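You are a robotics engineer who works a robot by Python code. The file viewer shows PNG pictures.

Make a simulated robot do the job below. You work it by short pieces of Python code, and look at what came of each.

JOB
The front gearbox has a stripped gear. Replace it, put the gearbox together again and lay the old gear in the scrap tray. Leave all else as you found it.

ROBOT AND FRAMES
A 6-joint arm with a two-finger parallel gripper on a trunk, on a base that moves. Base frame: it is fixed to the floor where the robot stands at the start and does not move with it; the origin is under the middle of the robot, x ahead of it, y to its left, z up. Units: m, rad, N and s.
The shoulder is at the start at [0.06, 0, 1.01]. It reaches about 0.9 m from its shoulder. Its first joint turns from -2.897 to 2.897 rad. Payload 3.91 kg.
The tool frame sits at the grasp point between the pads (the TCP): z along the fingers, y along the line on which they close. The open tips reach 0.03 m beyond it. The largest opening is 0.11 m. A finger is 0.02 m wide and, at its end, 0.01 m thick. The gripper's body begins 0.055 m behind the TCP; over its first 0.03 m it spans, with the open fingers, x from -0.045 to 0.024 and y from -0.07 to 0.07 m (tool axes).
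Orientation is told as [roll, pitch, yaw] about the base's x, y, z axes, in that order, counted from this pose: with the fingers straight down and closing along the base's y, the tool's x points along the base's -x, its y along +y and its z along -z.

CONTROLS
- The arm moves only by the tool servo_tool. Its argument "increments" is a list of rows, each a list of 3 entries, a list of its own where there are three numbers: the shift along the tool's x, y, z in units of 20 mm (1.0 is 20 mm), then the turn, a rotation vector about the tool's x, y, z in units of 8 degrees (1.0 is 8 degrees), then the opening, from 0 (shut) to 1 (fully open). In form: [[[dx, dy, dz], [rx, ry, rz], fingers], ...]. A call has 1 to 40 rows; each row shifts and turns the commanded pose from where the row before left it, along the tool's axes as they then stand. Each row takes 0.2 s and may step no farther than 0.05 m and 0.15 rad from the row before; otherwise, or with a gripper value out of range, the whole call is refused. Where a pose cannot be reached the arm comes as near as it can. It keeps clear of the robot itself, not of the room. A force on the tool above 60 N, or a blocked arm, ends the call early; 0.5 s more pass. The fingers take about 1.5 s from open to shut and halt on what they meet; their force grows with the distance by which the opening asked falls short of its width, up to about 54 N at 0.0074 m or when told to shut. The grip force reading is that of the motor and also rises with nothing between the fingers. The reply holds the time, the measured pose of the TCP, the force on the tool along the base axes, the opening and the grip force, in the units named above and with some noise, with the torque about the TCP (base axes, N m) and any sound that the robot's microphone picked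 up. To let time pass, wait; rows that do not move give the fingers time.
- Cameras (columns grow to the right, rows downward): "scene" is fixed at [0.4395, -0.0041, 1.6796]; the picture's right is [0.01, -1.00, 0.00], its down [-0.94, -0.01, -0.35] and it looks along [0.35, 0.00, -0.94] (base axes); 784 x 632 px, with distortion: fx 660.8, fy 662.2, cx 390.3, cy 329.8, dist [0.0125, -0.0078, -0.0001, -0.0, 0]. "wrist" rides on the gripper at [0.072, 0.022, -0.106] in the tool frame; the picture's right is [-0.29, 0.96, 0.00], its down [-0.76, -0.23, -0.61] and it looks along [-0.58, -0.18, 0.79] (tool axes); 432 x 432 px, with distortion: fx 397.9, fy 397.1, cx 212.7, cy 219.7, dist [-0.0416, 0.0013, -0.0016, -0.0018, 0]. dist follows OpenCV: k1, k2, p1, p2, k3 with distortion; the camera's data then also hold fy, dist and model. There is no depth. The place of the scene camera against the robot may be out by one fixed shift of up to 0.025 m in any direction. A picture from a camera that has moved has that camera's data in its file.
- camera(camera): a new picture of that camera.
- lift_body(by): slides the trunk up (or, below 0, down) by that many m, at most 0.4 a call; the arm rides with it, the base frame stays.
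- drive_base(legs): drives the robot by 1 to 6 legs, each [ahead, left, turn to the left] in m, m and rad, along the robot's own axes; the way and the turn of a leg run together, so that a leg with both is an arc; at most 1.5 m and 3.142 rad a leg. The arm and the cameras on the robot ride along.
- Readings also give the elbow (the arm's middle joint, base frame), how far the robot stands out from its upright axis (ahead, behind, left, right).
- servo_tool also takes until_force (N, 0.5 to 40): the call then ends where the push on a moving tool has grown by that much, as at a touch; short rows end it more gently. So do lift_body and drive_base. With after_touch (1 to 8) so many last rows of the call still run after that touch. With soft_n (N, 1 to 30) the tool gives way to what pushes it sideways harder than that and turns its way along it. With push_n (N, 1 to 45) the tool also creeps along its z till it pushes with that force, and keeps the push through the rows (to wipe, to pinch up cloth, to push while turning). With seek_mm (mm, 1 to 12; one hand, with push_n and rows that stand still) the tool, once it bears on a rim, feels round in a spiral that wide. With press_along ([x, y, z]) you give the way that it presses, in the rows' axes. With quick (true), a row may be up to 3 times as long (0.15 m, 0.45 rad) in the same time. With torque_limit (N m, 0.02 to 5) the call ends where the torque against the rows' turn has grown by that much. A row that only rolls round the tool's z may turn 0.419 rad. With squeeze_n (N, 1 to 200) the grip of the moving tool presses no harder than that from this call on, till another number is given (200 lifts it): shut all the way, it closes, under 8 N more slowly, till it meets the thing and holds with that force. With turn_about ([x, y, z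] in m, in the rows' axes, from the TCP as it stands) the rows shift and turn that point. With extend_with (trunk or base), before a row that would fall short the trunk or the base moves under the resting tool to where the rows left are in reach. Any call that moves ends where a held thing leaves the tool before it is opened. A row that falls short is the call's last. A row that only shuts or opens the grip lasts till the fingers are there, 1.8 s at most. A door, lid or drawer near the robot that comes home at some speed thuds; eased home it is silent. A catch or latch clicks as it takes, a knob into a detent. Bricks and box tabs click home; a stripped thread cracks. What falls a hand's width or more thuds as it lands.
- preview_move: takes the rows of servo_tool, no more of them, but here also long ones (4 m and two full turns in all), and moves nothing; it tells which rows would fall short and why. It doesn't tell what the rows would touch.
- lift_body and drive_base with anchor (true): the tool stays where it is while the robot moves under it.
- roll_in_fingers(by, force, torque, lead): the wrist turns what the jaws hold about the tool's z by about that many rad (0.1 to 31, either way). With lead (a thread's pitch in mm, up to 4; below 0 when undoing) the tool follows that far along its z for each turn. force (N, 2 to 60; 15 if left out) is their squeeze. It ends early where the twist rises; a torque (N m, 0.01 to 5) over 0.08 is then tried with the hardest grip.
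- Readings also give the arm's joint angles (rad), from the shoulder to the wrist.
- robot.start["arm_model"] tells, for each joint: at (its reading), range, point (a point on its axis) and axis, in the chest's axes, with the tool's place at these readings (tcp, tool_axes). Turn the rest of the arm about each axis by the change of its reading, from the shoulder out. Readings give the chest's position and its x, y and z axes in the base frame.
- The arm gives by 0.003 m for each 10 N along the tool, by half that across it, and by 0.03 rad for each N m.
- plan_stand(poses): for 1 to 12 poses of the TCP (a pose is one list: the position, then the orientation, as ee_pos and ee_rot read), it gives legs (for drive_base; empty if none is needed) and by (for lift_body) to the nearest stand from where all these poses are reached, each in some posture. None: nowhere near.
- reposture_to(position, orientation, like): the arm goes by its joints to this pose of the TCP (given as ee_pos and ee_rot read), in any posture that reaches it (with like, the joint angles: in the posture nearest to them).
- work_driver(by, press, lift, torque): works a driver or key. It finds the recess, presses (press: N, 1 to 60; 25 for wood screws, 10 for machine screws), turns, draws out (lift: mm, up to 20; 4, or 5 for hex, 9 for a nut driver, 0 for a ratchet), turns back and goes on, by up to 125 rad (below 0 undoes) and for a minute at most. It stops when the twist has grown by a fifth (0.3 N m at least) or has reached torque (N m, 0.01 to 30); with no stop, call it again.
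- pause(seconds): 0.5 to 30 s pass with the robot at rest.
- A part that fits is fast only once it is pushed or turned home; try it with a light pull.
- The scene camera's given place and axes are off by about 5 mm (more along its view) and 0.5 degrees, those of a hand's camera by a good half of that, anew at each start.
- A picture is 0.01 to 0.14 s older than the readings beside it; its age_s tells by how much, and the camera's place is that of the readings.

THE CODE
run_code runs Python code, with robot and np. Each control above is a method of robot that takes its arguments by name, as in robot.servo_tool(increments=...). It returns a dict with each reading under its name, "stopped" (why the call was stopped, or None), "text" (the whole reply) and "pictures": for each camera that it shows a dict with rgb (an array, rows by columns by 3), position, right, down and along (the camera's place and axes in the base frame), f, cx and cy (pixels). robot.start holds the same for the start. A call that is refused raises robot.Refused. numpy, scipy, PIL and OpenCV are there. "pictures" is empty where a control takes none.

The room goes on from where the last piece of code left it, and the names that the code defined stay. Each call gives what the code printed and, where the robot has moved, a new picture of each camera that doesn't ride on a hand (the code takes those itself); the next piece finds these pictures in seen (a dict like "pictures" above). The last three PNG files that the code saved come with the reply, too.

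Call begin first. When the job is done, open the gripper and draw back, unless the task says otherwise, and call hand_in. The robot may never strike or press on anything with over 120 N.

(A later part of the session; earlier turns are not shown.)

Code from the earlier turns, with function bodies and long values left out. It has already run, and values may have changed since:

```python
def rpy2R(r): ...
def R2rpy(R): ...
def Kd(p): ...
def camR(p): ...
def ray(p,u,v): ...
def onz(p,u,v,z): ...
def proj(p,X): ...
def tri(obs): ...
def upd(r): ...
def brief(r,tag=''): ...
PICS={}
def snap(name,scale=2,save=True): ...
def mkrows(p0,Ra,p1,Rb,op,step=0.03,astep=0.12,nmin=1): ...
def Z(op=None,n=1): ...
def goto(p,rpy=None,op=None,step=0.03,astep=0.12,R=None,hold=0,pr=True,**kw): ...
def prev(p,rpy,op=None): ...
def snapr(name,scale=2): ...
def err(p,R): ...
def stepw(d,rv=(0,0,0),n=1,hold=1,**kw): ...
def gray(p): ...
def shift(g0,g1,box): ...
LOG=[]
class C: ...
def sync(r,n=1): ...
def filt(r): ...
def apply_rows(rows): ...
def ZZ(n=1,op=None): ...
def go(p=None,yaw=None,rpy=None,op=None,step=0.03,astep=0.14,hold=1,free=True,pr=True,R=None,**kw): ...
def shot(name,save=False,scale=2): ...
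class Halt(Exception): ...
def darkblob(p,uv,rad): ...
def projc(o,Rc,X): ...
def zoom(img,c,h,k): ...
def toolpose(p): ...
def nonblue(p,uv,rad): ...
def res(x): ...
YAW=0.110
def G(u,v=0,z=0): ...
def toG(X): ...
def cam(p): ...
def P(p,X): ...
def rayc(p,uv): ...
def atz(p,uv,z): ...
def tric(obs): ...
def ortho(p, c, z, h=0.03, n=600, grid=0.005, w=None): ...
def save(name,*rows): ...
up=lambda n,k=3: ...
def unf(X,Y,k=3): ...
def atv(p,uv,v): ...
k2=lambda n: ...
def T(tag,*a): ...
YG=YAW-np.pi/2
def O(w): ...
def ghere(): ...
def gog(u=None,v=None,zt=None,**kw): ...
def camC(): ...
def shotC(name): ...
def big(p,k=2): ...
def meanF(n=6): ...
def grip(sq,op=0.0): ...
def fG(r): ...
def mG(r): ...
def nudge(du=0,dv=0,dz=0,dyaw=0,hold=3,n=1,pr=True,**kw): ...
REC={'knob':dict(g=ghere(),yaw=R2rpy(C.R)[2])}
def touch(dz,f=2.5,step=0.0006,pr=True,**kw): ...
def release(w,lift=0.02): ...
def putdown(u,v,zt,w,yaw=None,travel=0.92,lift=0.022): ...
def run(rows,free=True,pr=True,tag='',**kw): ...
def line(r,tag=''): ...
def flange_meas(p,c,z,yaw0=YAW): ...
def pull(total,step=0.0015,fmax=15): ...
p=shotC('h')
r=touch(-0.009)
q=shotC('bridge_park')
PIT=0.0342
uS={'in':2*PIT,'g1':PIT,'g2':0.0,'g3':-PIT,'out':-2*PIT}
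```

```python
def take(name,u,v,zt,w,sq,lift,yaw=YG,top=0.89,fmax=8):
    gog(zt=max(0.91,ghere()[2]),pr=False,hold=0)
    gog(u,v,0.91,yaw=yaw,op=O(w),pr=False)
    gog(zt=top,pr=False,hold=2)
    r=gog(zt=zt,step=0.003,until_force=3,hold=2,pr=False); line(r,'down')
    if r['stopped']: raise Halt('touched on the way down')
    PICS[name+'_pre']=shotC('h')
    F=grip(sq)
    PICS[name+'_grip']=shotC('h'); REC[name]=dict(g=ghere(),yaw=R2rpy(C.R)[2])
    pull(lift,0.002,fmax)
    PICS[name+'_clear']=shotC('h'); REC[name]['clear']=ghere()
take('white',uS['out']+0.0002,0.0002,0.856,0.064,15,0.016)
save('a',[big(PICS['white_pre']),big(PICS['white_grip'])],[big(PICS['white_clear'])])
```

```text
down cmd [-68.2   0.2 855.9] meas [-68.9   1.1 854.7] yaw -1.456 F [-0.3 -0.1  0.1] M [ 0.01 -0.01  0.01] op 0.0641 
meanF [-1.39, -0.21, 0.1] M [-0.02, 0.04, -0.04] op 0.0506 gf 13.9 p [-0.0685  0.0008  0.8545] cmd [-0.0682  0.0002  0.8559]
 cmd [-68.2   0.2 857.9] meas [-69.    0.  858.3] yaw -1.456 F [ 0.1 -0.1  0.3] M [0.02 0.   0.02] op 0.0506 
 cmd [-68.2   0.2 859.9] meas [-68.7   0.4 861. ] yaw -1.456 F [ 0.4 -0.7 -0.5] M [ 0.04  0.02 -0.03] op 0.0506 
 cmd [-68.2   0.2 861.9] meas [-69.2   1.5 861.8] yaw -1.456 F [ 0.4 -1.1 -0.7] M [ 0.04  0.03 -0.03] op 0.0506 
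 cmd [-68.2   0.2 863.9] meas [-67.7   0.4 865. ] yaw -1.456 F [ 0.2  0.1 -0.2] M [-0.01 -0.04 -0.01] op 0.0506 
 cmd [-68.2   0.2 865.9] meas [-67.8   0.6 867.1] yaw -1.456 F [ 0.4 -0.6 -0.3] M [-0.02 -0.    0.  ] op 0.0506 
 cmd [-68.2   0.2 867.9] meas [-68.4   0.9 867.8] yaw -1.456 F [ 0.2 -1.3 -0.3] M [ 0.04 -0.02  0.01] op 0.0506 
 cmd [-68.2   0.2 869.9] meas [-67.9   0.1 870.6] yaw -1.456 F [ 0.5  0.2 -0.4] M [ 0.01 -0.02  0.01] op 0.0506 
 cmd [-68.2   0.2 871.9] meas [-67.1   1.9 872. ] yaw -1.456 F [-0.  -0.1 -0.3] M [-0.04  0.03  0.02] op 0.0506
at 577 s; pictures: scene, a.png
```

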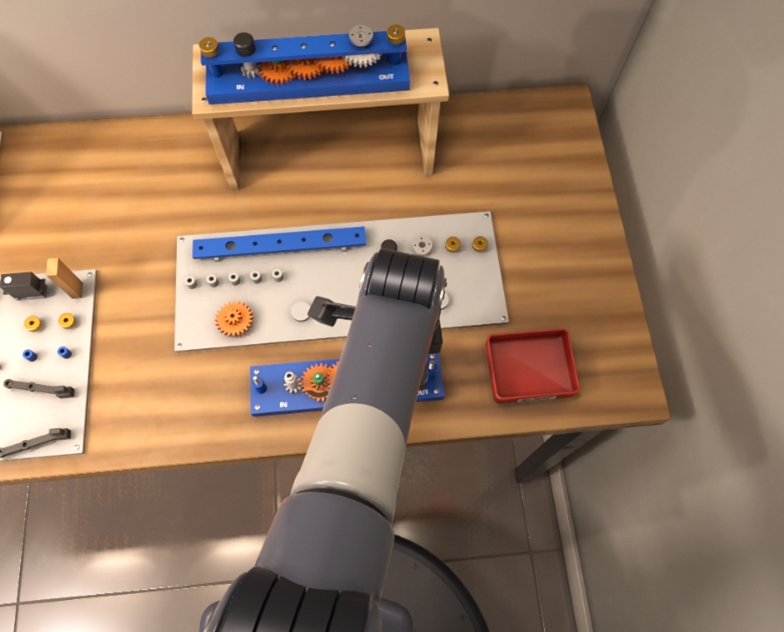

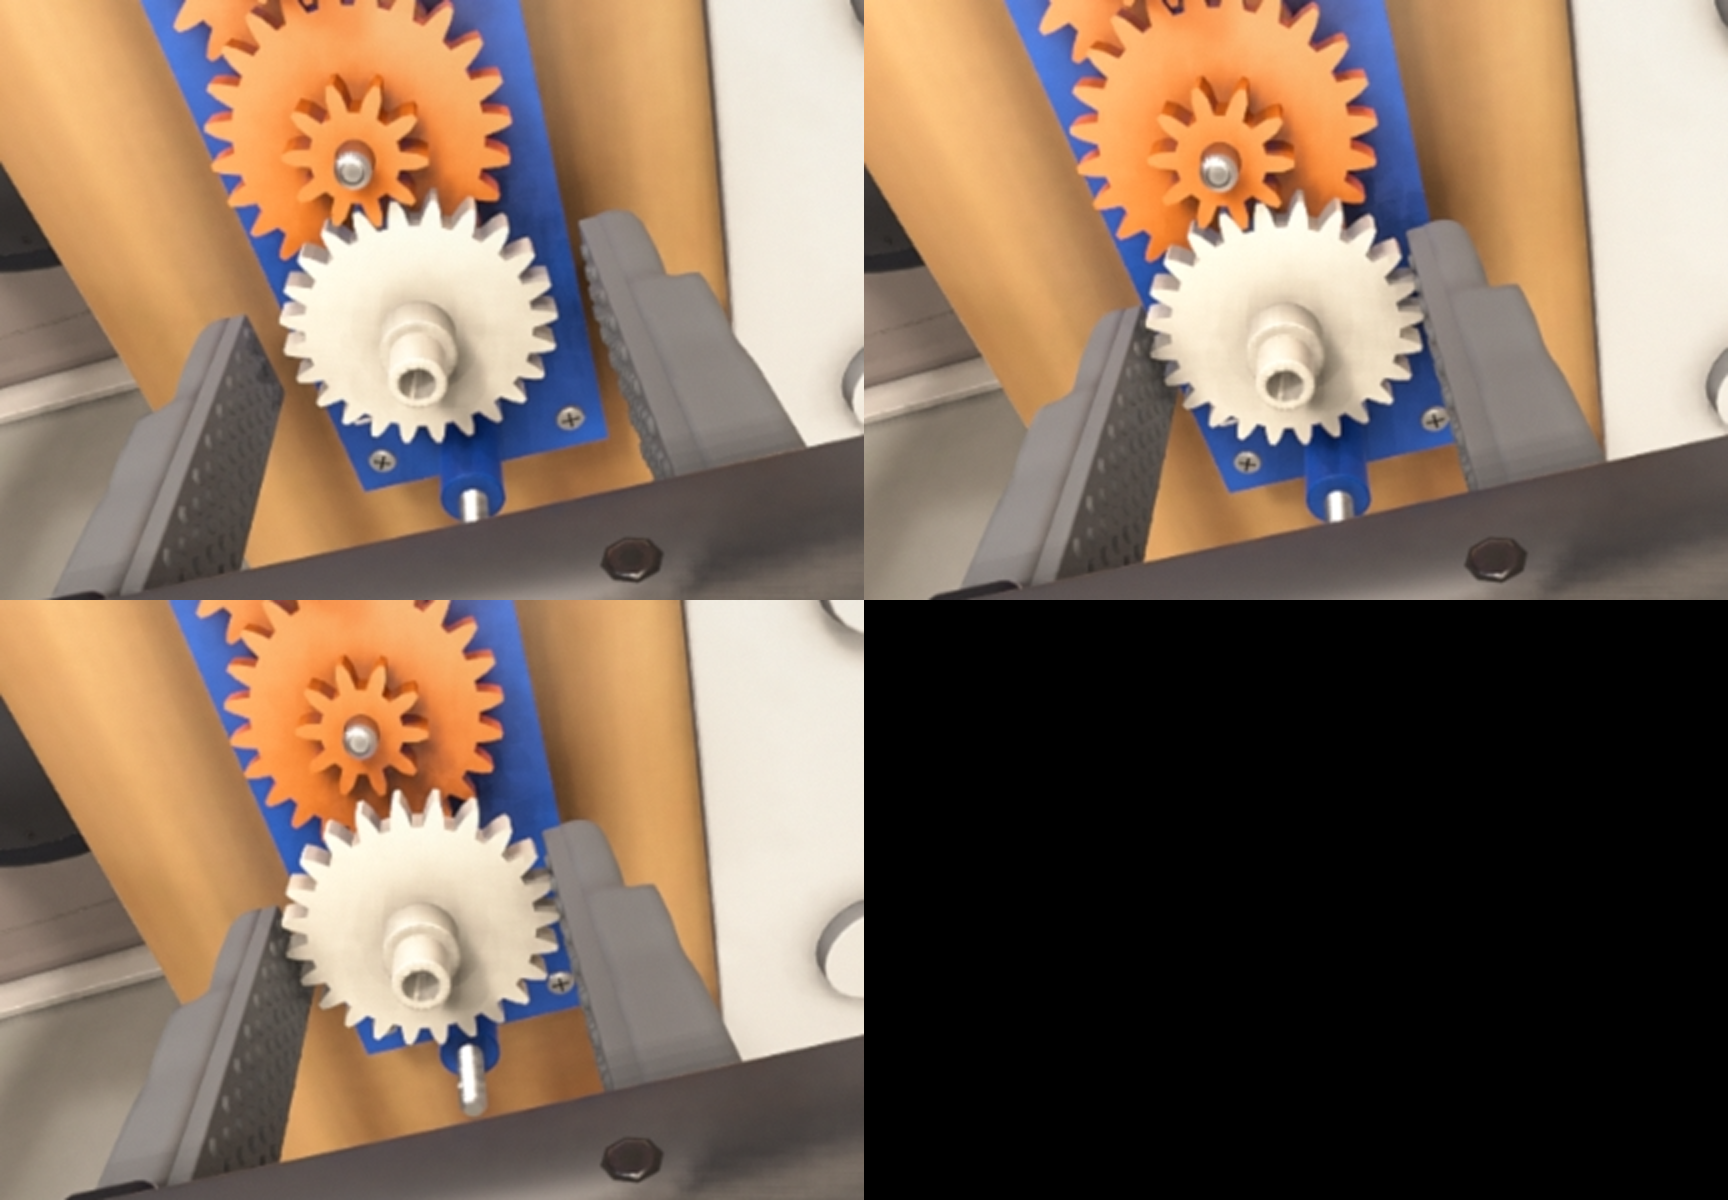

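```python
gog(zt=0.885,step=0.004,hold=2,pr=False); gog(zt=0.92,step=0.01,hold=2,pr=False)
gog(u=-0.10,hold=2,pr=False); p=shotC('h'); save('a',big(p))
```

```text
at 581 s; pictures: scene, a.png
```

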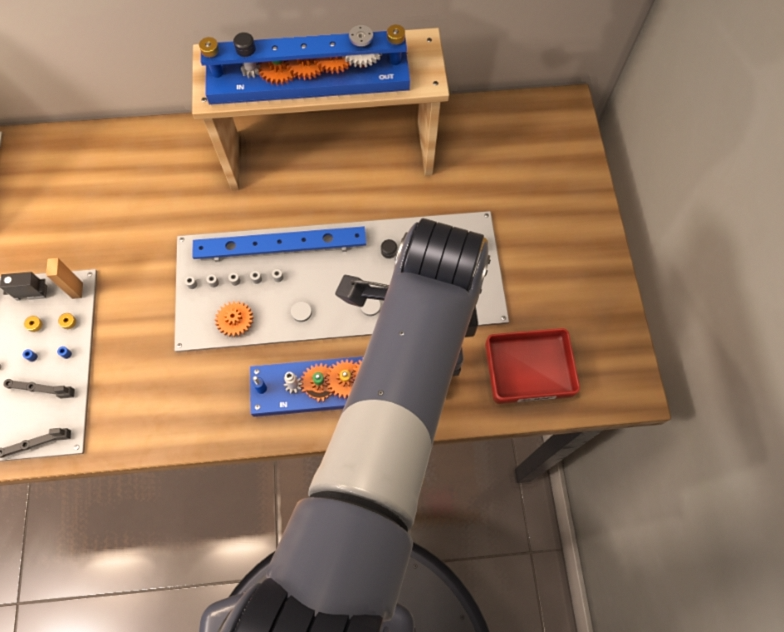

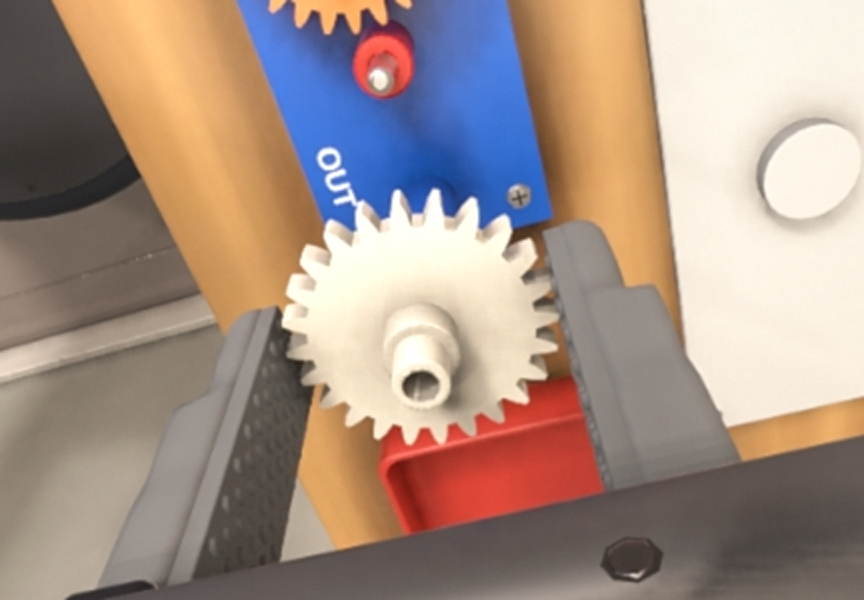

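```python
REC['white']['park']=putdown(-0.135,0.107,0.829,0.062); PICS['white_park']=shotC('h')
take('g3',uS['g3']+0.0002,0.0002,0.849,0.064,15,0.022)
gog(zt=0.885,step=0.004,hold=2,pr=False); gog(zt=0.92,step=0.01,hold=2,pr=False); gog(u=-0.06,hold=2,pr=False); p=shotC('h')
save('a',[big(PICS['white_park']),big(PICS['g3_grip'])],[big(PICS['g3_clear']),big(p)])
```

```text
touch cmd [-135.1  107.2  829.9] meas [-135.2  107.7  829.9] yaw -1.456 F [-0.6  0.5  0.4] M [-0.04  0.01 -0.01] op 0.0506 stopped in row 9: the force on the tool changed by as much as was aske
 cmd [-135.1  107.2  829.9] meas [-135.3  107.8  830. ] yaw -1.456 F [ 0.2 -0.2 -0.2] M [0.03 0.04 0.  ] op 0.0506 
open cmd [-135.1  107.2  829.9] meas [-135.   107.6  830.4] yaw -1.456 F [-0.2 -0.1  0. ] M [-0.03  0.01 -0.02] op 0.0624 
up cmd [-135.1  107.3  851.7] meas [-134.9  107.5  851.1] yaw -1.456 F [-0.6 -0.   0.4] M [ 0.04  0.   -0.02] op 0.0624 
down cmd [-34.    0.1 849.1] meas [-34.2   0.3 849.6] yaw -1.461 F [-0.4 -0.1 -0.1] M [-0.    0.01  0.  ] op 0.0643 
meanF [-1.31, -0.91, 0.14] M [-0.01, 0.03, 0.01] op 0.0503 gf 13.8 p [-0.0341  0.0003  0.8496] cmd [-0.034   0.0001  0.8491]
 cmd [-34.    0.1 851.1] meas [-34.    0.3 851.3] yaw -1.462 F [-0.4 -0.2 -0.2] M [ 0.   -0.01  0.03] op 0.0503 
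 cmd [-34.    0.1 853.1] meas [-34.3   0.8 854. ] yaw -1.462 F [-0.5 -0.8 -0.1] M [ 0.03 -0.02 -0.02] op 0.0503 
 cmd [-34.    0.1 855.1] meas [-33.    0.7 855.3] yaw -1.462 F [-0.6 -0.3 -0.2] M [ 0.   -0.01  0.02] op 0.0503 
 cmd [-34.    0.1 857.1] meas [-33.6  -0.4 857.5] yaw -1.462 F [-1.1  0.6 -0. ] M [ 0.   -0.03  0.02] op 0.0503 
 cmd [-34.    0.1 859.1] meas [-34.5   0.9 859.3] yaw -1.462 F [-0.9 -0.7 -0.9] M [ 0.02 -0.05  0.  ] op 0.0503 
 cmd [-34.    0.1 861.1] meas [-34.5   0.  861.4] yaw -1.462 F [ 0.1  0.1 -0.1] M [ 0.02  0.03 -0.01] op 0.0503 
 cmd [-34.    0.1 863.1] meas [-33.8   0.5 864.6] yaw -1.462 F [-0.6 -0.9 -0.5] M [ 0.01 -0.03 -0.04] op 0.0503 
 cmd [-34.    0.1 865.1] meas [-34.7   1.1 864.6] yaw -1.462 F [ 0.1 -0.4 -0.1] M [0.03 0.   0.01] op 0.0503 
 cmd [-34.    0.1 867.1] meas [-34.1   2.1 867.7] yaw -1.462 F [-0.7 -0.4 -0.4] M [ 0.02  0.01 -0.01] op 0.0503 
 cmd [-34.    0.1 869.1] meas [-33.7   0.7 869.3] yaw -1.462 F [ 0.1  0.3 -0.2] M [-0.    0.02 -0.02] op 0.0503 
 cmd [-34.    0.1 871.1] meas [-34.1   0.4 871.3] yaw -1.462 F [ 0.3 -0.1 -0.4] M [-0.    0.01 -0.02] op 0.0503
at 614 s; pictures: scene, a.png
```

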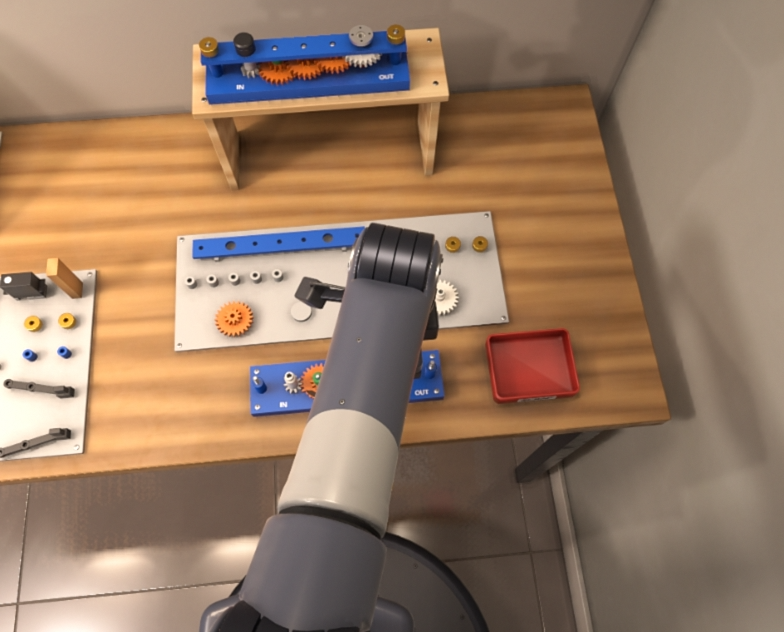

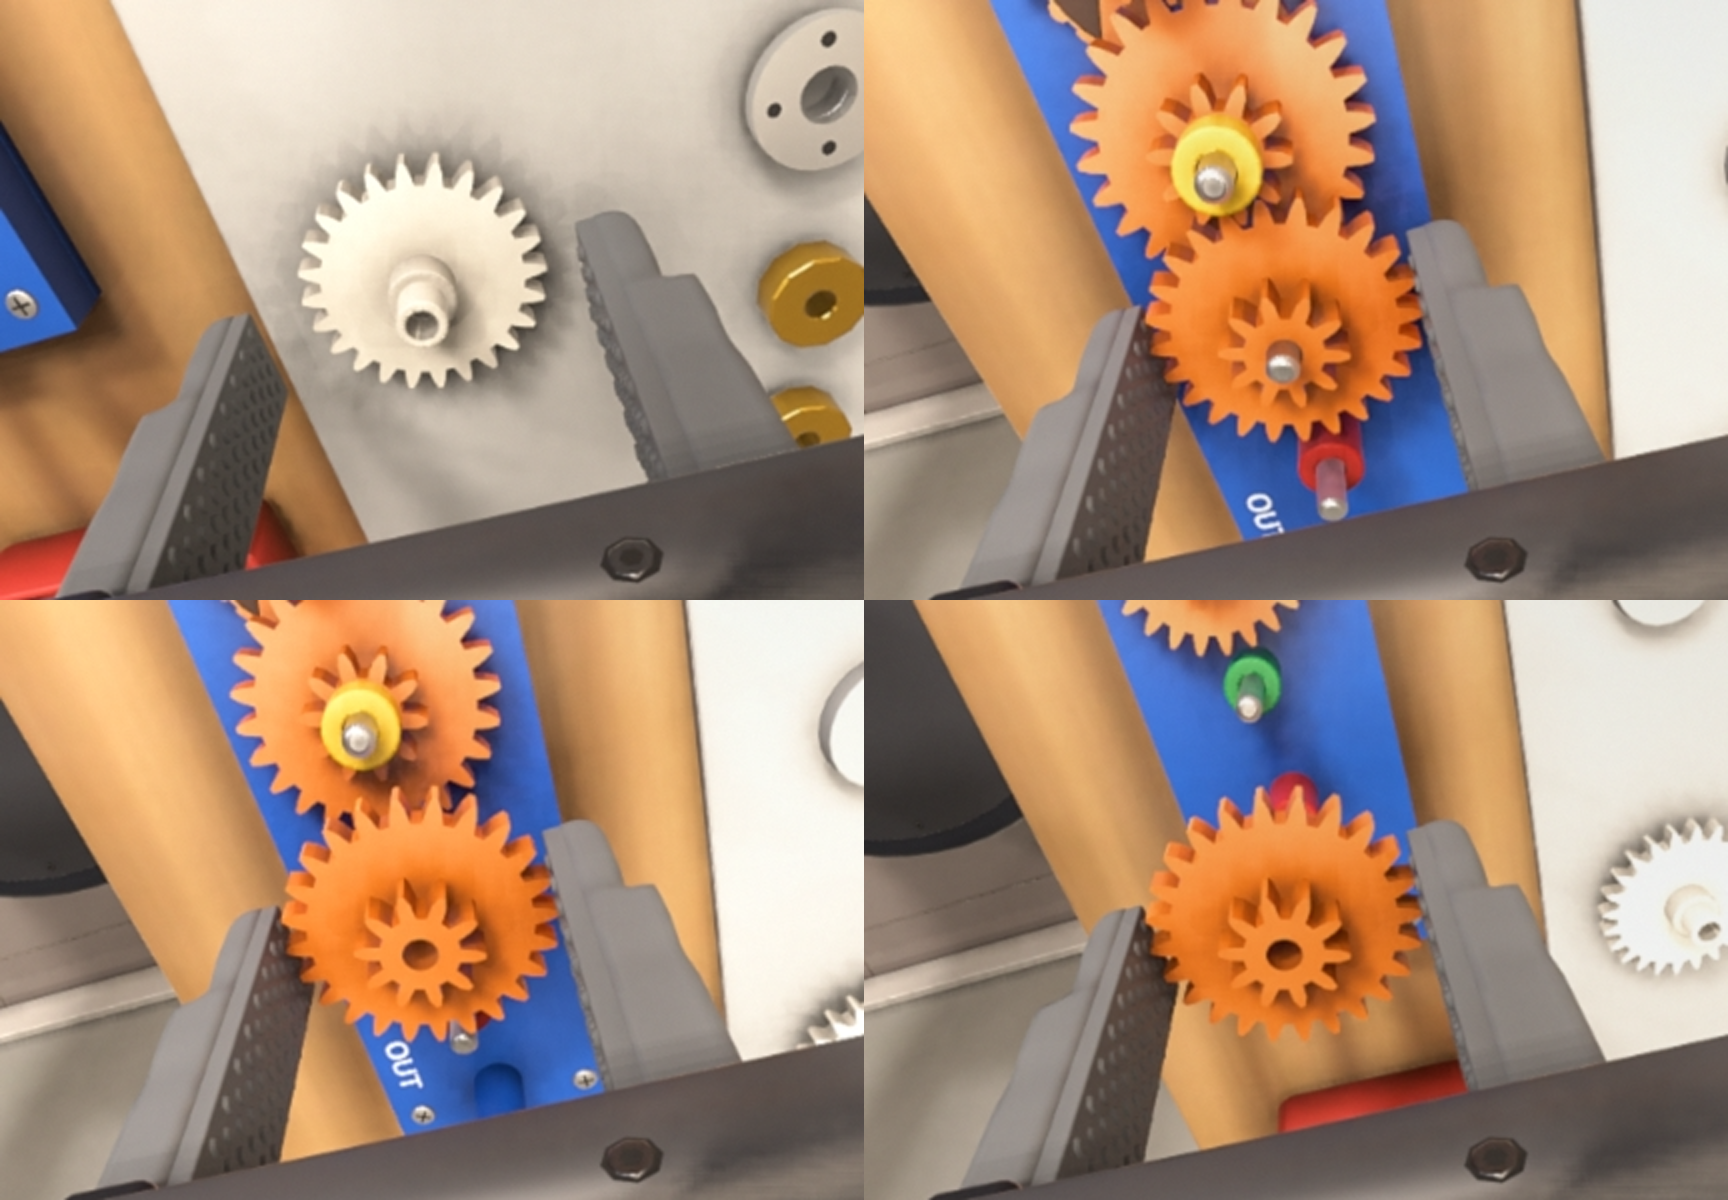

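```python
REC['g3']['park']=putdown(-0.040,0.107,0.829,0.062); PICS['g3_park']=shotC('h')
gog(zt=0.91,pr=False); gog(0.0002,0.0002,0.91,op=O(0.020),pr=False); gog(zt=0.875,hold=2,pr=False)
p=shotC('h')
gog(zt=0.863,step=0.003,hold=2,pr=False)
r=touch(-0.007,f=2.0); nudge()
q=shotC('h')
save('a',[big(PICS['g3_park']),big(q)],[big(p),ortho(p,G(0),0.865,0.012,600,0.002)])
```

```text
touch cmd [-40.2 106.9 831. ] meas [-40.4 107.2 831. ] yaw -1.462 F [ 0.7 -0.5  1.5] M [ 0.02  0.01 -0.04] op 0.0503 stopped in row 9: the force on the tool changed by as much as was aske
 cmd [-40.2 106.9 831. ] meas [-40.6 107.3 831. ] yaw -1.462 F [ 0.2 -0.1  0.7] M [-0.01  0.02 -0.01] op 0.0503 
open cmd [-40.2 106.9 831. ] meas [-40.3 107.  831.4] yaw -1.462 F [-0.1 -0.1  0. ] M [-0.04  0.01  0.02] op 0.0626 
up cmd [-40.2 107.1 853.1] meas [-40.2 107.8 853.4] yaw -1.462 F [-0.1 -0.4 -0.1] M [ 0.   -0.01 -0.03] op 0.0626 
touch cmd [  0.3  -0.1 858.8] meas [  0.4  -0.4 858.8] yaw -1.462 F [-0.5  0.2  0.9] M [ 0.01  0.   -0.01] op 0.0226 stopped in row 10: the force on the tool changed by as much as was ask
time: 632.5
ee_pos: [0.6816, 0.0583, 0.8899]
ee_rot: [-0.003, -0.004, -1.463]
wrist_force: [-0.3, 0.4, -0.2]
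mean force: [0.5, 0.4, 0.5]
moment: [0.02, -0.01, -0.03]
opening: 0.0192
finger_force: 0.0
joint angles: [0.033, 0.278, 0.0, 1.686, -0.005, 1.182, 1.431]
elbow: [0.3834, 0.0688, 1.2504]
joints allow a turn about the tool's z of: [1.571, -4.363]
trunk travel left (down, up): [-0.332, 0.258]
robot x, y, heading: [0.2505, 0.0716, -0.002]
stands out: [0.488, 0.296, 0.296, 0.296]
chest position: [0.2524, 0.0718, 0.8916]
chest axes: [[1.0, 0.0001, -0.0004], [-0.0001, 1.0, -0.0004], [0.0004, 0.0004, 1.0]]
stopped in row 3: the held thing left the tool; the commanded pose is now the measured one
Traceback (most recent call last):
  File "code47", line 6, in <module>
    r=touch(-0.007,f=2.0); nudge()
                           ~~~~~^^
  File "code26", line 9, in nudge
    r=run(rows,free=False,pr=False,**kw)
  File "code29", line 16, in run
    print(r['text']); raise Halt('stopped')
                      ^^^^^^^^^^^^^^^^^^^^^
Halt: stopped
at 633 s; pictures: scene
```

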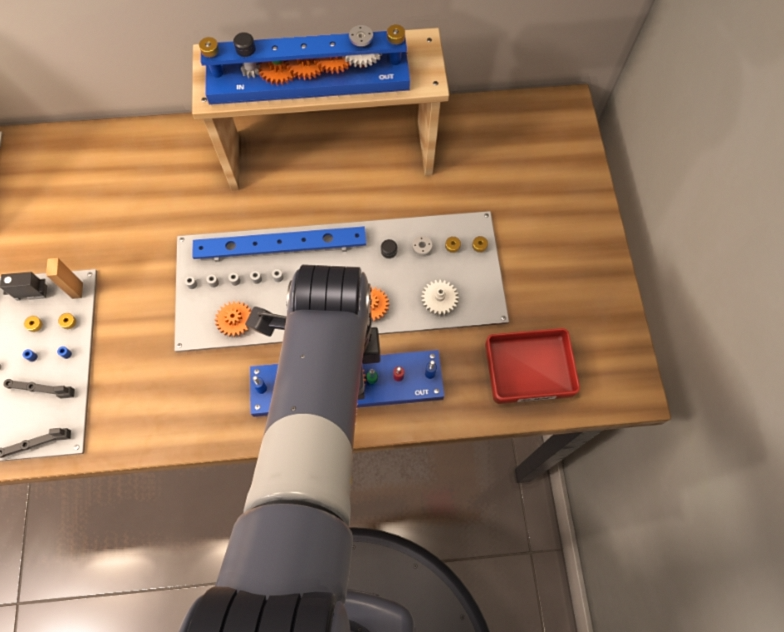

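```python
q=shotC('h'); print(ghere(), C.op*0.11)
for r in LOG[-6:]: print(r['time'],r['opening'],r['finger_force'],r['ee_pos'],r['wrist_force'])
save('a',[big(PICS['g3_park']),big(q)],[big(p),ortho(p,G(0),0.865,0.012,600,0.002)])
```

```text
[0.0003 0.0009 0.8599] 0.02
624.0 0.0626 0.0 [0.7902, 0.0294, 0.9392] [0.3, -0.5, 0.3]
625.6 0.0428 0.0 [0.6809, 0.0587, 0.9377] [-1.0, 0.6, -0.8]
627.1 0.0218 0.1 [0.6802, 0.0583, 0.905] [-0.8, -0.1, 0.5]
629.1 0.0218 0.1 [0.6792, 0.0581, 0.8919] [-0.1, 0.7, -0.3]
631.7 0.0226 3.3 [0.6803, 0.0583, 0.8888] [0.3, -0.5, 0.9]
632.5 0.0192 0.0 [0.6816, 0.0583, 0.8899] [-0.3, 0.4, -0.2]
at 633 s; pictures: a.png
```

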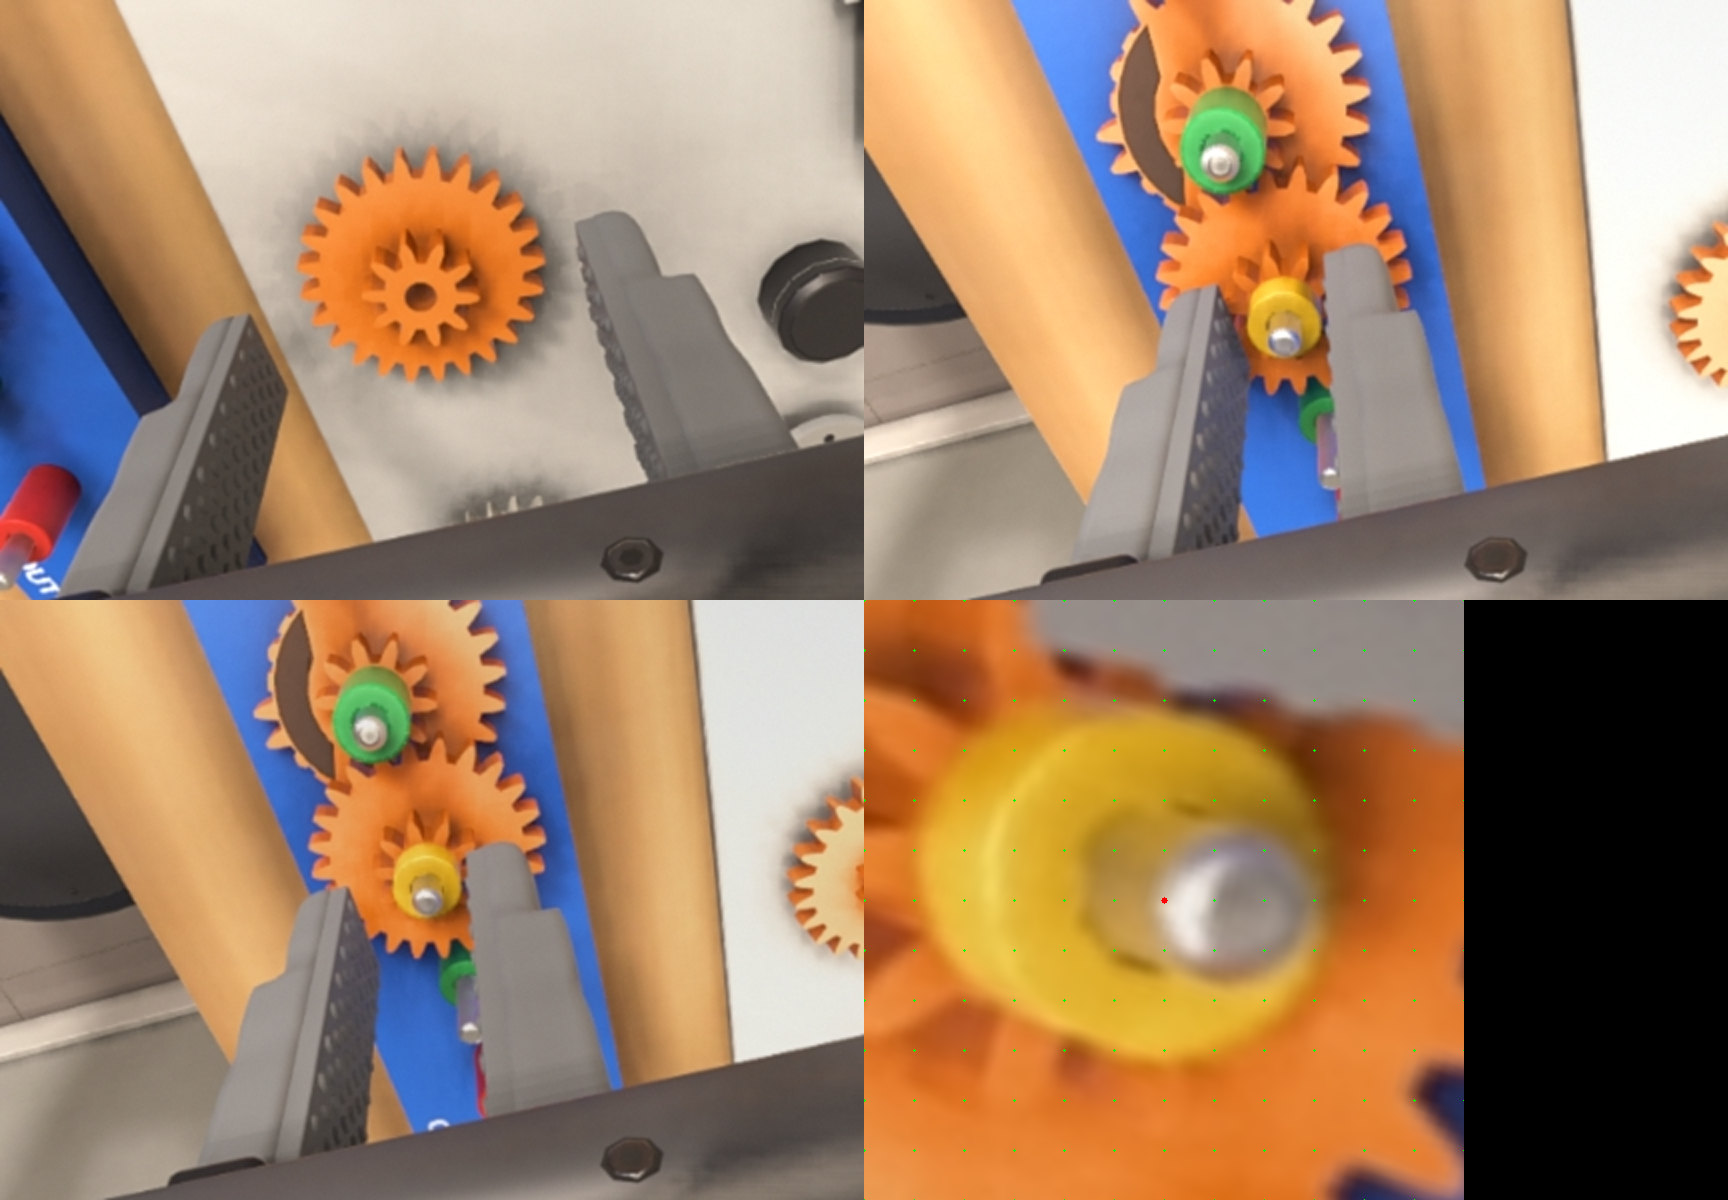

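```python
F=grip(10)
PICS['yel_grip']=shotC('h'); REC['yel']=dict(g=ghere(),yaw=R2rpy(C.R)[2])
pull(0.014,0.002,6); PICS['yel_clear']=shotC('h'); REC['yel']['clear']=ghere()
gog(zt=0.885,step=0.004,hold=2,pr=False); gog(zt=0.91,step=0.01,hold=2,pr=False); p=shotC('yel_hand')
save('a',[big(PICS['yel_grip']),big(PICS['yel_clear'])],[big(p)])
```

```text
meanF [-0.22, -0.15, 1.17] M [0.02, -0.02, 0.01] op 0.0133 gf 11.4 p [0.0006 0.0013 0.8598] cmd [0.0003 0.0009 0.8599]
 cmd [  0.3   0.9 861.9] meas [ -0.4  -0.1 861.6] yaw -1.463 F [-0.1  0.3 -0.1] M [-0.02  0.01 -0.01] op 0.0133 
 cmd [  0.3   0.9 863.9] meas [  0.9   0.4 862.5] yaw -1.463 F [ 0.3 -0.4  0.1] M [0.01 0.02 0.03] op 0.0133 
 cmd [  0.3   0.9 865.9] meas [  0.5   1.  865.5] yaw -1.463 F [-0.2  0.3 -0.2] M [-0.    0.02  0.02] op 0.0133 
 cmd [  0.3   0.9 867.9] meas [ -0.1   0.3 866.8] yaw -1.463 F [ 0.3  0.1 -0.1] M [-0.02 -0.   -0.02] op 0.0133 
 cmd [  0.3   0.9 869.9] meas [ -1.7   0.4 869.5] yaw -1.463 F [-0.1  0.2 -0.2] M [-0.    0.03  0.01] op 0.0133 
 cmd [  0.3   0.9 871.9] meas [  0.7  -0.5 870.7] yaw -1.463 F [ 0.4  0.3 -0.3] M [ 0.01  0.   -0.01] op 0.0133 
 cmd [  0.3   0.9 873.9] meas [ -0.8  -0.1 872.6] yaw -1.463 F [-0.3 -0.2  0. ] M [-0.02 -0.    0.03] op 0.0133
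at 644 s; pictures: scene, a.png
```

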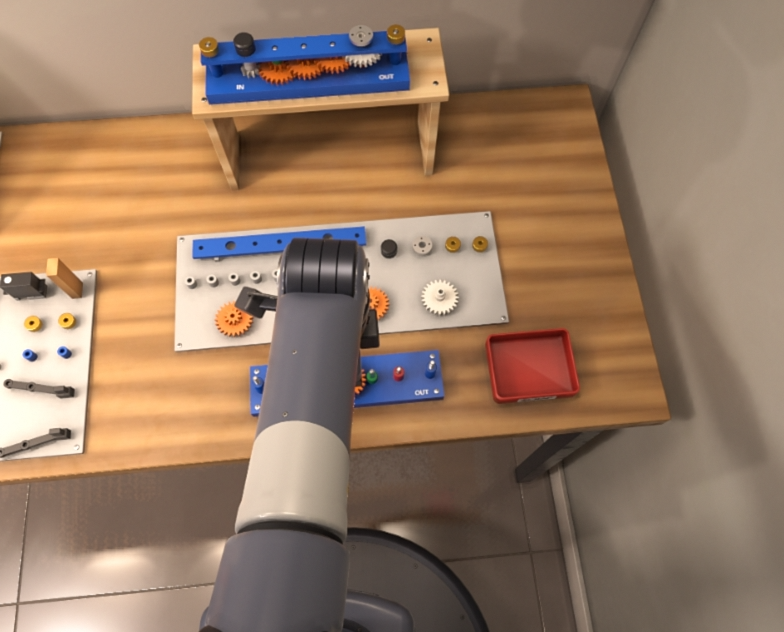

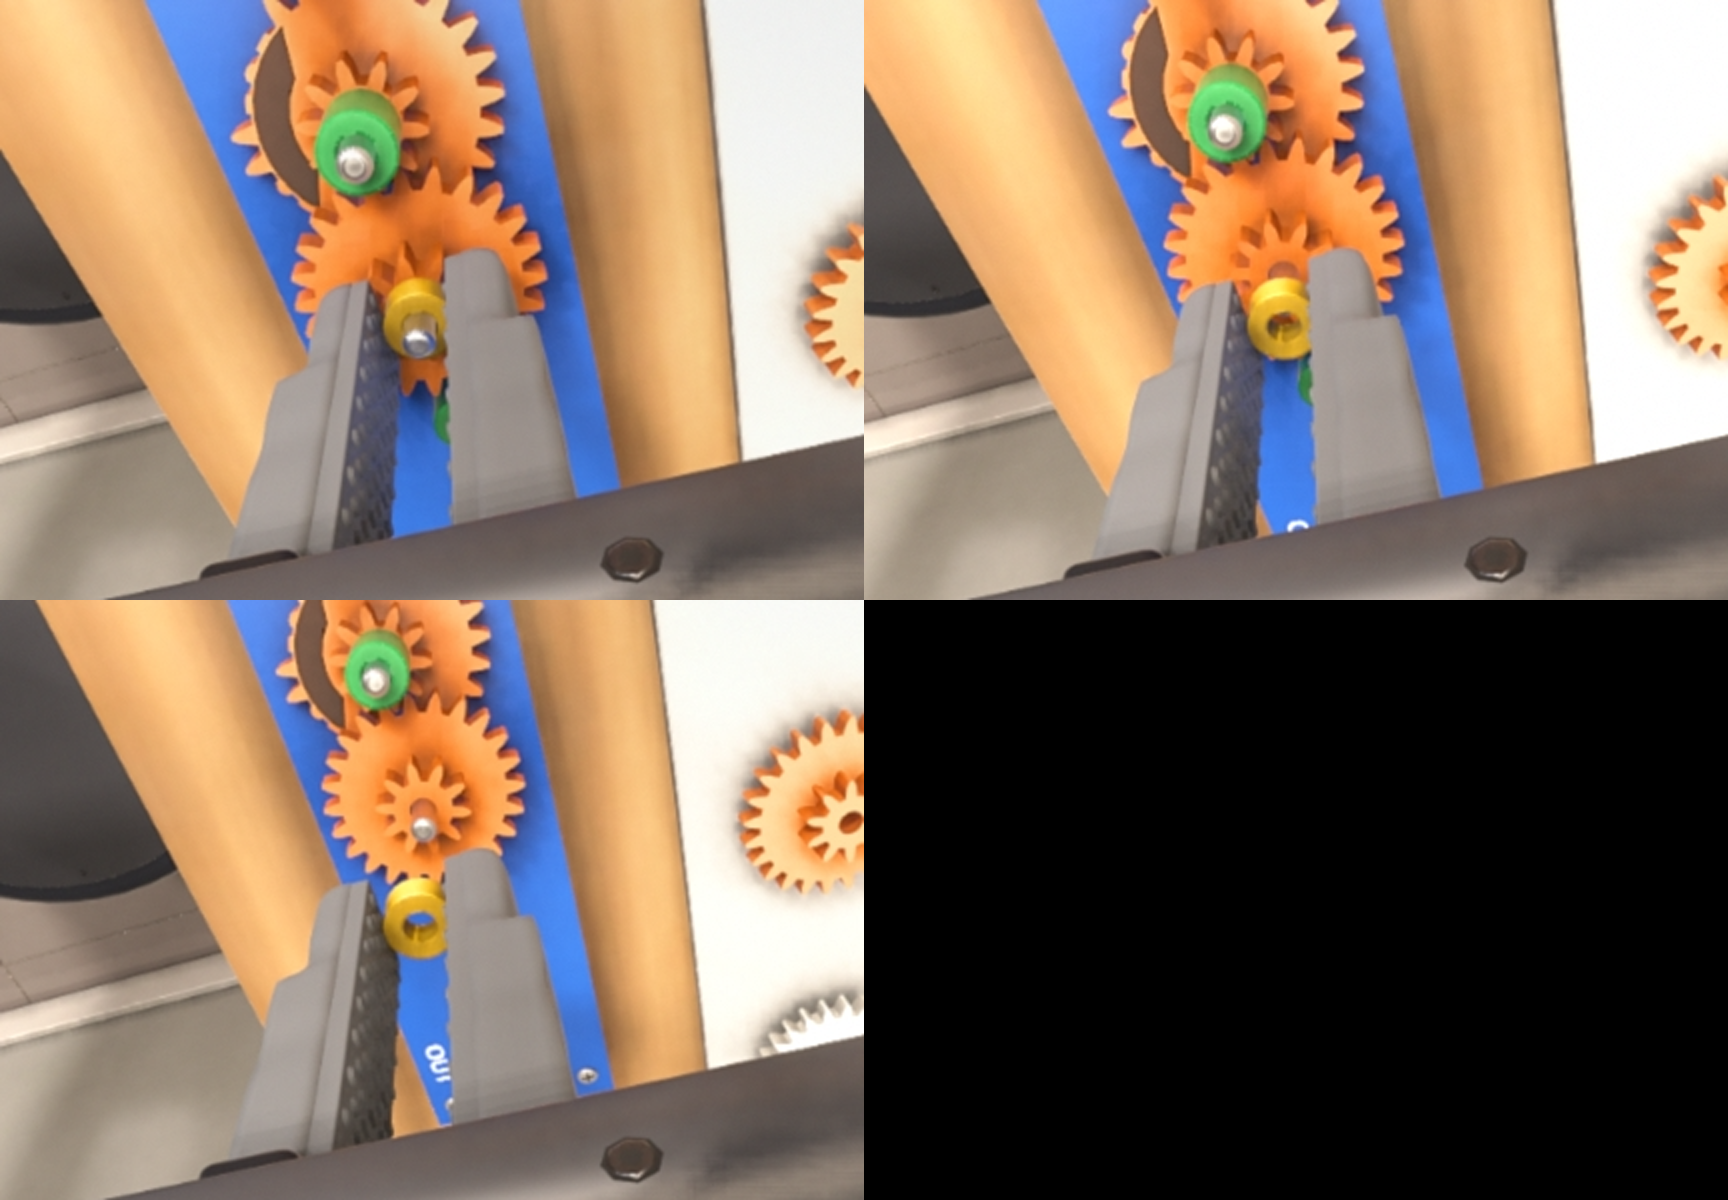

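```python
REC['yel']['park']=putdown(0.007,0.162,0.827,0.024); PICS['yel_park']=shotC('h')
take('g2',0.0002,0.0002,0.8425,0.064,15,0.028)
gog(zt=0.885,step=0.004,hold=2,pr=False); gog(zt=0.92,step=0.01,hold=2,pr=False); gog(u=-0.025,hold=2,pr=False); p=shotC('h')
save('a',[big(PICS['yel_park']),big(PICS['g2_grip'])],[big(PICS['g2_clear']),big(p)])
```

```text
touch cmd [  7.1 161.9 825.1] meas [  8.8 161.9 825.1] yaw -1.463 F [0.2 0.1 0.5] M [-0.03 -0.03 -0.03] op 0.0133 stopped in row 11: the force on the tool changed by as much as was ask
 cmd [  7.1 161.9 825.1] meas [  8.4 162.4 824.9] yaw -1.461 F [ 0.6 -1.3  1.2] M [0.04 0.02 0.03] op 0.0133 
open cmd [  7.1 161.9 825.1] meas [  7.  161.5 826.1] yaw -1.461 F [ 0.  -0.3  0.3] M [ 0.01 -0.01  0.01] op 0.0242 
up cmd [  7.3 162.1 847.7] meas [  7.9 162.6 849.4] yaw -1.461 F [-0.1  0.1 -0.4] M [ 0.01  0.   -0.01] op 0.0242 
down cmd [ -0.    0.2 842.5] meas [  0.3   1.  842.2] yaw -1.463 F [-0.3 -0.5 -0.4] M [-0.    0.01 -0.03] op 0.0641 
meanF [-1.66, -0.96, -0.02] M [0.01, 0.05, -0.01] op 0.0503 gf 13.3 p [0.0008 0.0013 0.8425] cmd [-0.      0.0002  0.8425]
 cmd [ -0.    0.2 844.5] meas [  1.1  -0.4 844.2] yaw -1.463 F [-1.4  0.5 -0.5] M [ 0.03 -0.05 -0.03] op 0.0503 
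 cmd [ -0.    0.2 846.5] meas [  0.2   1.2 845.4] yaw -1.463 F [0.5 0.  0. ] M [0.   0.   0.01] op 0.0503 
 cmd [ -0.    0.2 848.5] meas [  0.3   0.2 848. ] yaw -1.461 F [ 0.  -0.  -0.2] M [ 0.   -0.01  0.  ] op 0.0503 
 cmd [ -0.    0.2 850.5] meas [  0.6  -0.1 850.2] yaw -1.461 F [-0.4  0.5 -0.4] M [-0.04  0.01  0.  ] op 0.0503 
 cmd [ -0.    0.2 852.5] meas [  0.6  -0.5 852. ] yaw -1.463 F [-0.4  0.4  0.3] M [-0.06  0.02  0.04] op 0.0503 
 cmd [ -0.    0.2 854.5] meas [ -1.    1.  853.4] yaw -1.461 F [ 0.1 -0.1  0.1] M [-0.03 -0.01 -0.01] op 0.0503 
 cmd [ -0.    0.2 856.5] meas [  0.5  -0.  855.9] yaw -1.461 F [-0.1 -0.1 -0.1] M [-0.02  0.01 -0.01] op 0.0503 
 cmd [ -0.    0.2 858.5] meas [  1.    1.  857.4] yaw -1.463 F [ 0.  -0.1 -0.5] M [-0.01 -0.    0.  ] op 0.0503 
 cmd [ -0.    0.2 860.5] meas [  0.3   0.1 860.6] yaw -1.463 F [ 0.1  0.1 -0.2] M [-0.01  0.01  0.  ] op 0.0503 
 cmd [ -0.    0.2 862.5] meas [ -0.9  -0.5 861.8] yaw -1.463 F [ 0.  -0.2  0.2] M [-0.03 -0.01  0.  ] op 0.0503 
 cmd [ -0.    0.2 864.5] meas [  0.2   0.5 864. ] yaw -1.463 F [ 0.1 -0.2 -0.5] M [-0.    0.04  0.  ] op 0.0503 
 cmd [ -0.    0.2 866.5] meas [  1.2   0.  866.3] yaw -1.461 F [ 0.2 -0.1  0.2] M [-0.01 -0.    0.01] op 0.0503 
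 cmd [ -0.    0.2 868.5] meas [ -0.5   0.7 868.7] yaw -1.463 F [ 0.3 -0.3 -0.2] M [-0.03 -0.    0.  ] op 0.0503 
 cmd [ -0.    0.2 870.5] meas [  1.2  -0.2 869.4] yaw -1.461 F [ 0.2 -0.5 -0.1] M [ 0.   -0.02 -0.02] op 0.0503
at 682 s; pictures: scene, a.png
```

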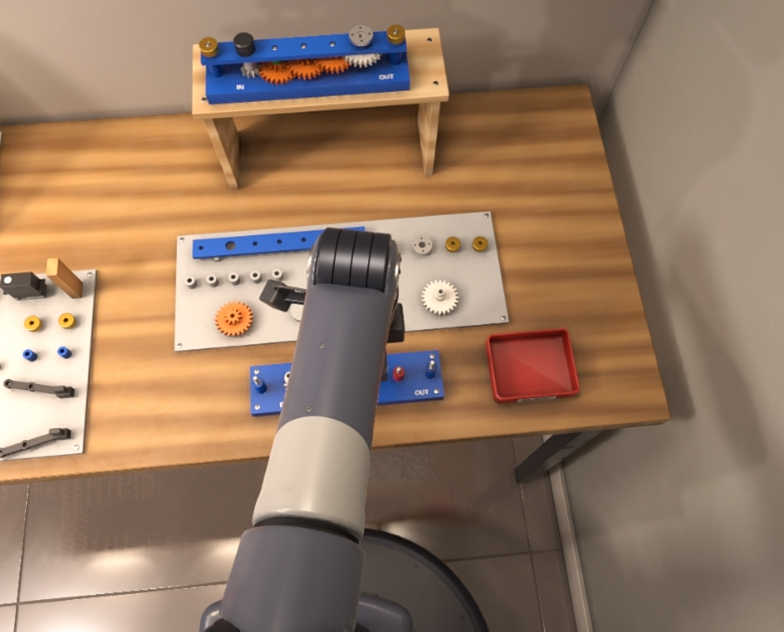

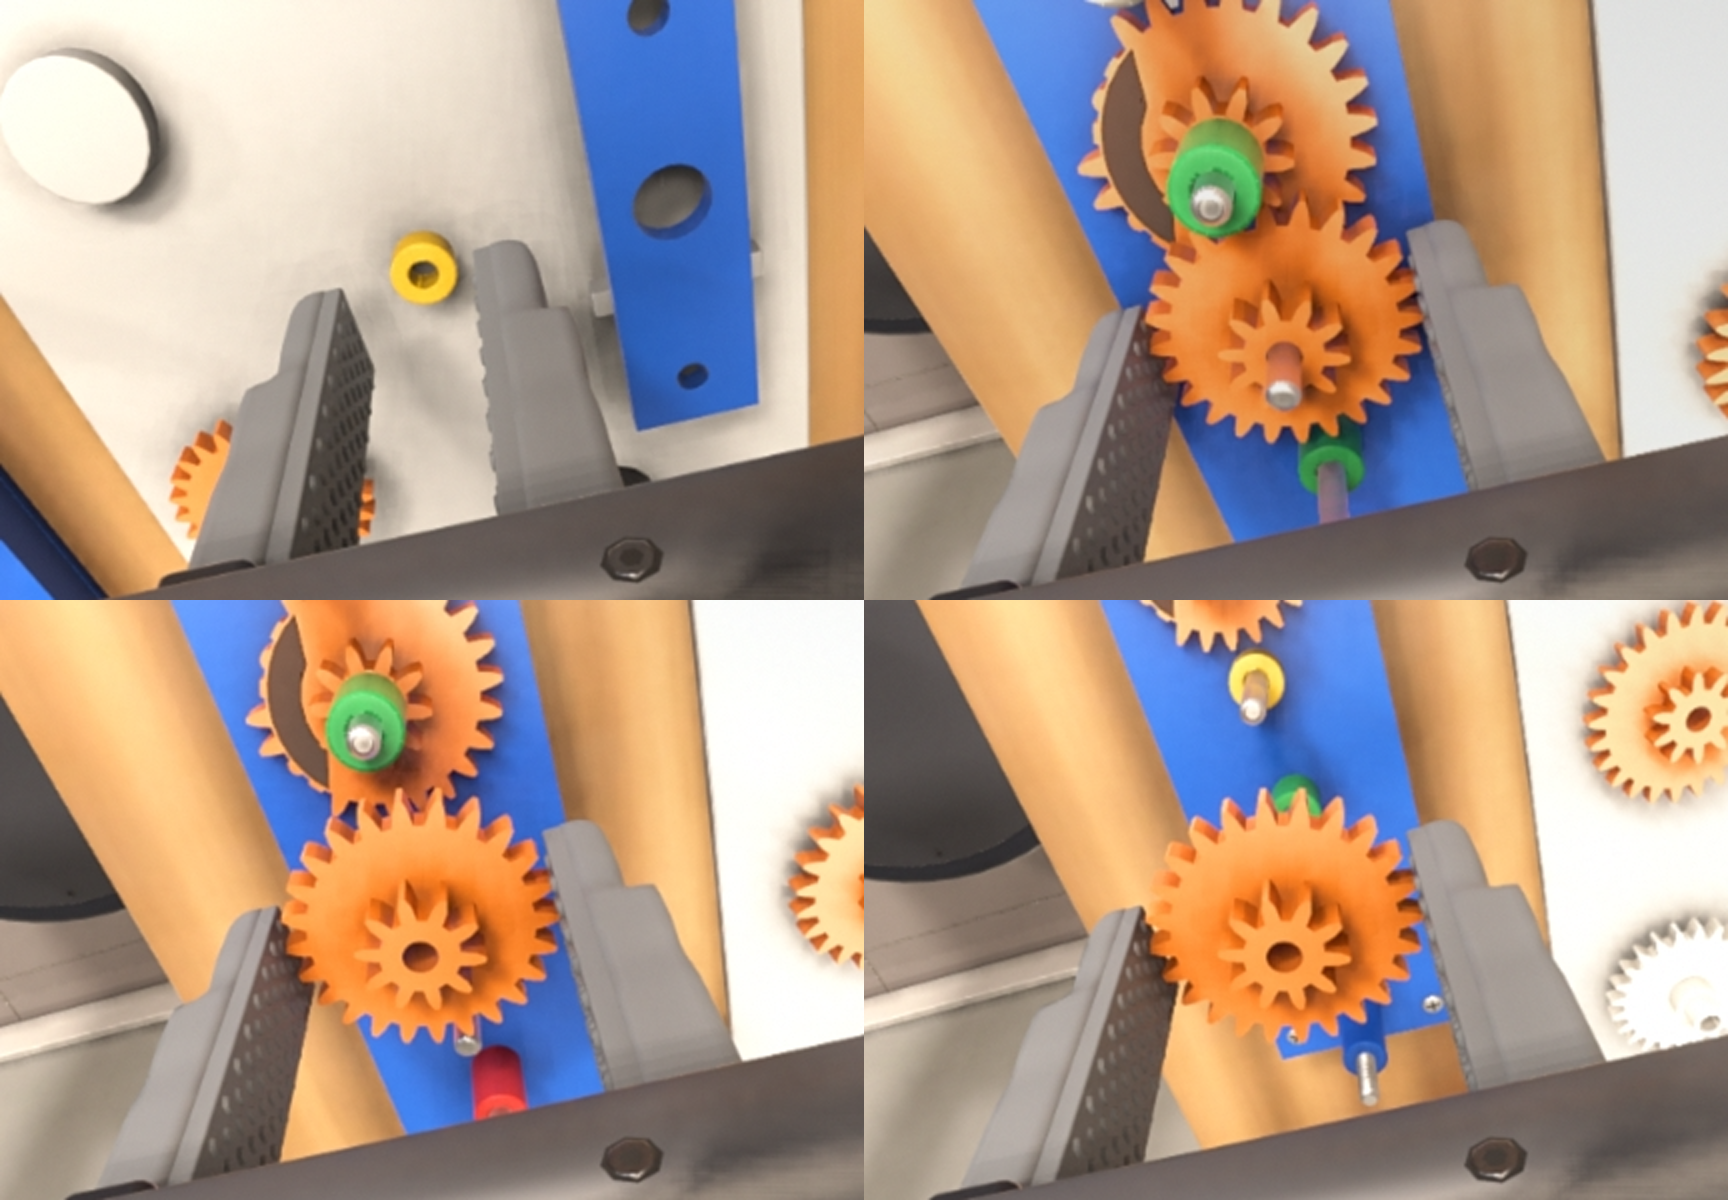

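```python
REC['g2']['park']=putdown(0.055,0.107,0.829,0.062); PICS['g2_park']=shotC('h')
take('grn',PIT+0.0001,0.0002,0.8545,0.026,10,0.022,fmax=6)
gog(zt=0.885,step=0.004,hold=2,pr=False); gog(zt=0.915,step=0.01,hold=2,pr=False); p=shotC('grn_hand')
save('a',[big(PICS['g2_park']),big(PICS['grn_grip'])],[big(PICS['grn_clear']),big(p)])
```

```text
touch cmd [ 55.1 107.1 831. ] meas [ 55.3 107.3 831. ] yaw -1.461 F [0.4 0.1 0.3] M [-0.01  0.04 -0.03] op 0.0503 stopped in row 8: the force on the tool changed by as much as was aske
 cmd [ 55.1 107.1 831. ] meas [ 55.  107.4 831. ] yaw -1.461 F [ 0.1 -0.1  1. ] M [ 0.01  0.03 -0.01] op 0.0503 
open cmd [ 55.1 107.1 831. ] meas [ 55.6 107.1 831.4] yaw -1.461 F [0.2 0.1 0.2] M [0.03 0.03 0.  ] op 0.0623 
up cmd [ 55.1 107.2 852.7] meas [ 55.1 107.8 851.9] yaw -1.461 F [ 0.6 -0.5 -0. ] M [ 0.01 -0.03 -0.02] op 0.0623 
down cmd [ 34.4   0.1 854.6] meas [ 34.5  -0.1 855. ] yaw -1.463 F [-0.1  0.1 -0. ] M [-0.01 -0.    0.03] op 0.0264 
meanF [0.6, -0.71, 0.21] M [0.0, -0.02, -0.02] op 0.0133 gf 12.9 p [ 0.0346 -0.0006  0.8551] cmd [0.0344 0.0001 0.8546]
 cmd [ 34.4   0.1 856.6] meas [ 35.   -0.9 857.2] yaw -1.462 F [-1.3 -0.3 -0.7] M [ 0.07 -0.07 -0.03] op 0.0133 
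 cmd [ 34.4   0.1 858.6] meas [ 35.3  -0.8 858.3] yaw -1.462 F [-1.5  0.3 -0.7] M [-0.   -0.06 -0.02] op 0.0133 
 cmd [ 34.4   0.1 860.6] meas [ 34.9   0.4 860.5] yaw -1.462 F [-1.5 -0.7 -1.2] M [ 0.03 -0.04  0.  ] op 0.0133 
 cmd [ 34.4   0.1 862.6] meas [ 35.1  -0.5 863.2] yaw -1.462 F [-1.3  0.6 -0.3] M [-0.02 -0.02  0.03] op 0.0133 
 cmd [ 34.4   0.1 864.6] meas [ 34.3  -0.1 864. ] yaw -1.462 F [-1.5 -0.1 -0.9] M [-0.   -0.06 -0.01] op 0.0133 
 cmd [ 34.4   0.1 866.6] meas [ 35.2   0.2 867. ] yaw -1.462 F [-1.7 -1.  -0.7] M [ 0.06 -0.04  0.01] op 0.0133 
 cmd [ 34.4   0.1 868.6] meas [ 36.    1.  869.5] yaw -1.462 F [-1.5 -0.6 -0.3] M [ 0.02 -0.05 -0.02] op 0.0133 
 cmd [ 34.4   0.1 870.6] meas [ 33.7   0.5 868.9] yaw -1.462 F [-1.4 -1.  -0.5] M [ 0.02 -0.05  0.  ] op 0.0133 
 cmd [ 34.4   0.1 872.6] meas [ 35.8  -0.4 873.6] yaw -1.462 F [-1.4 -0.2 -0.4] M [-0.   -0.05  0.  ] op 0.0133 
 cmd [ 34.4   0.1 874.6] meas [ 34.3  -1.6 875.1] yaw -1.462 F [-0.1  0.1 -0. ] M [-0.01 -0.    0.  ] op 0.0133 
 cmd [ 34.4   0.1 876.6] meas [ 35.2  -0.4 876.9] yaw -1.462 F [-0.3  0.2 -0.1] M [-0.    0.01  0.04] op 0.0133
at 714 s; pictures: scene, a.png
```

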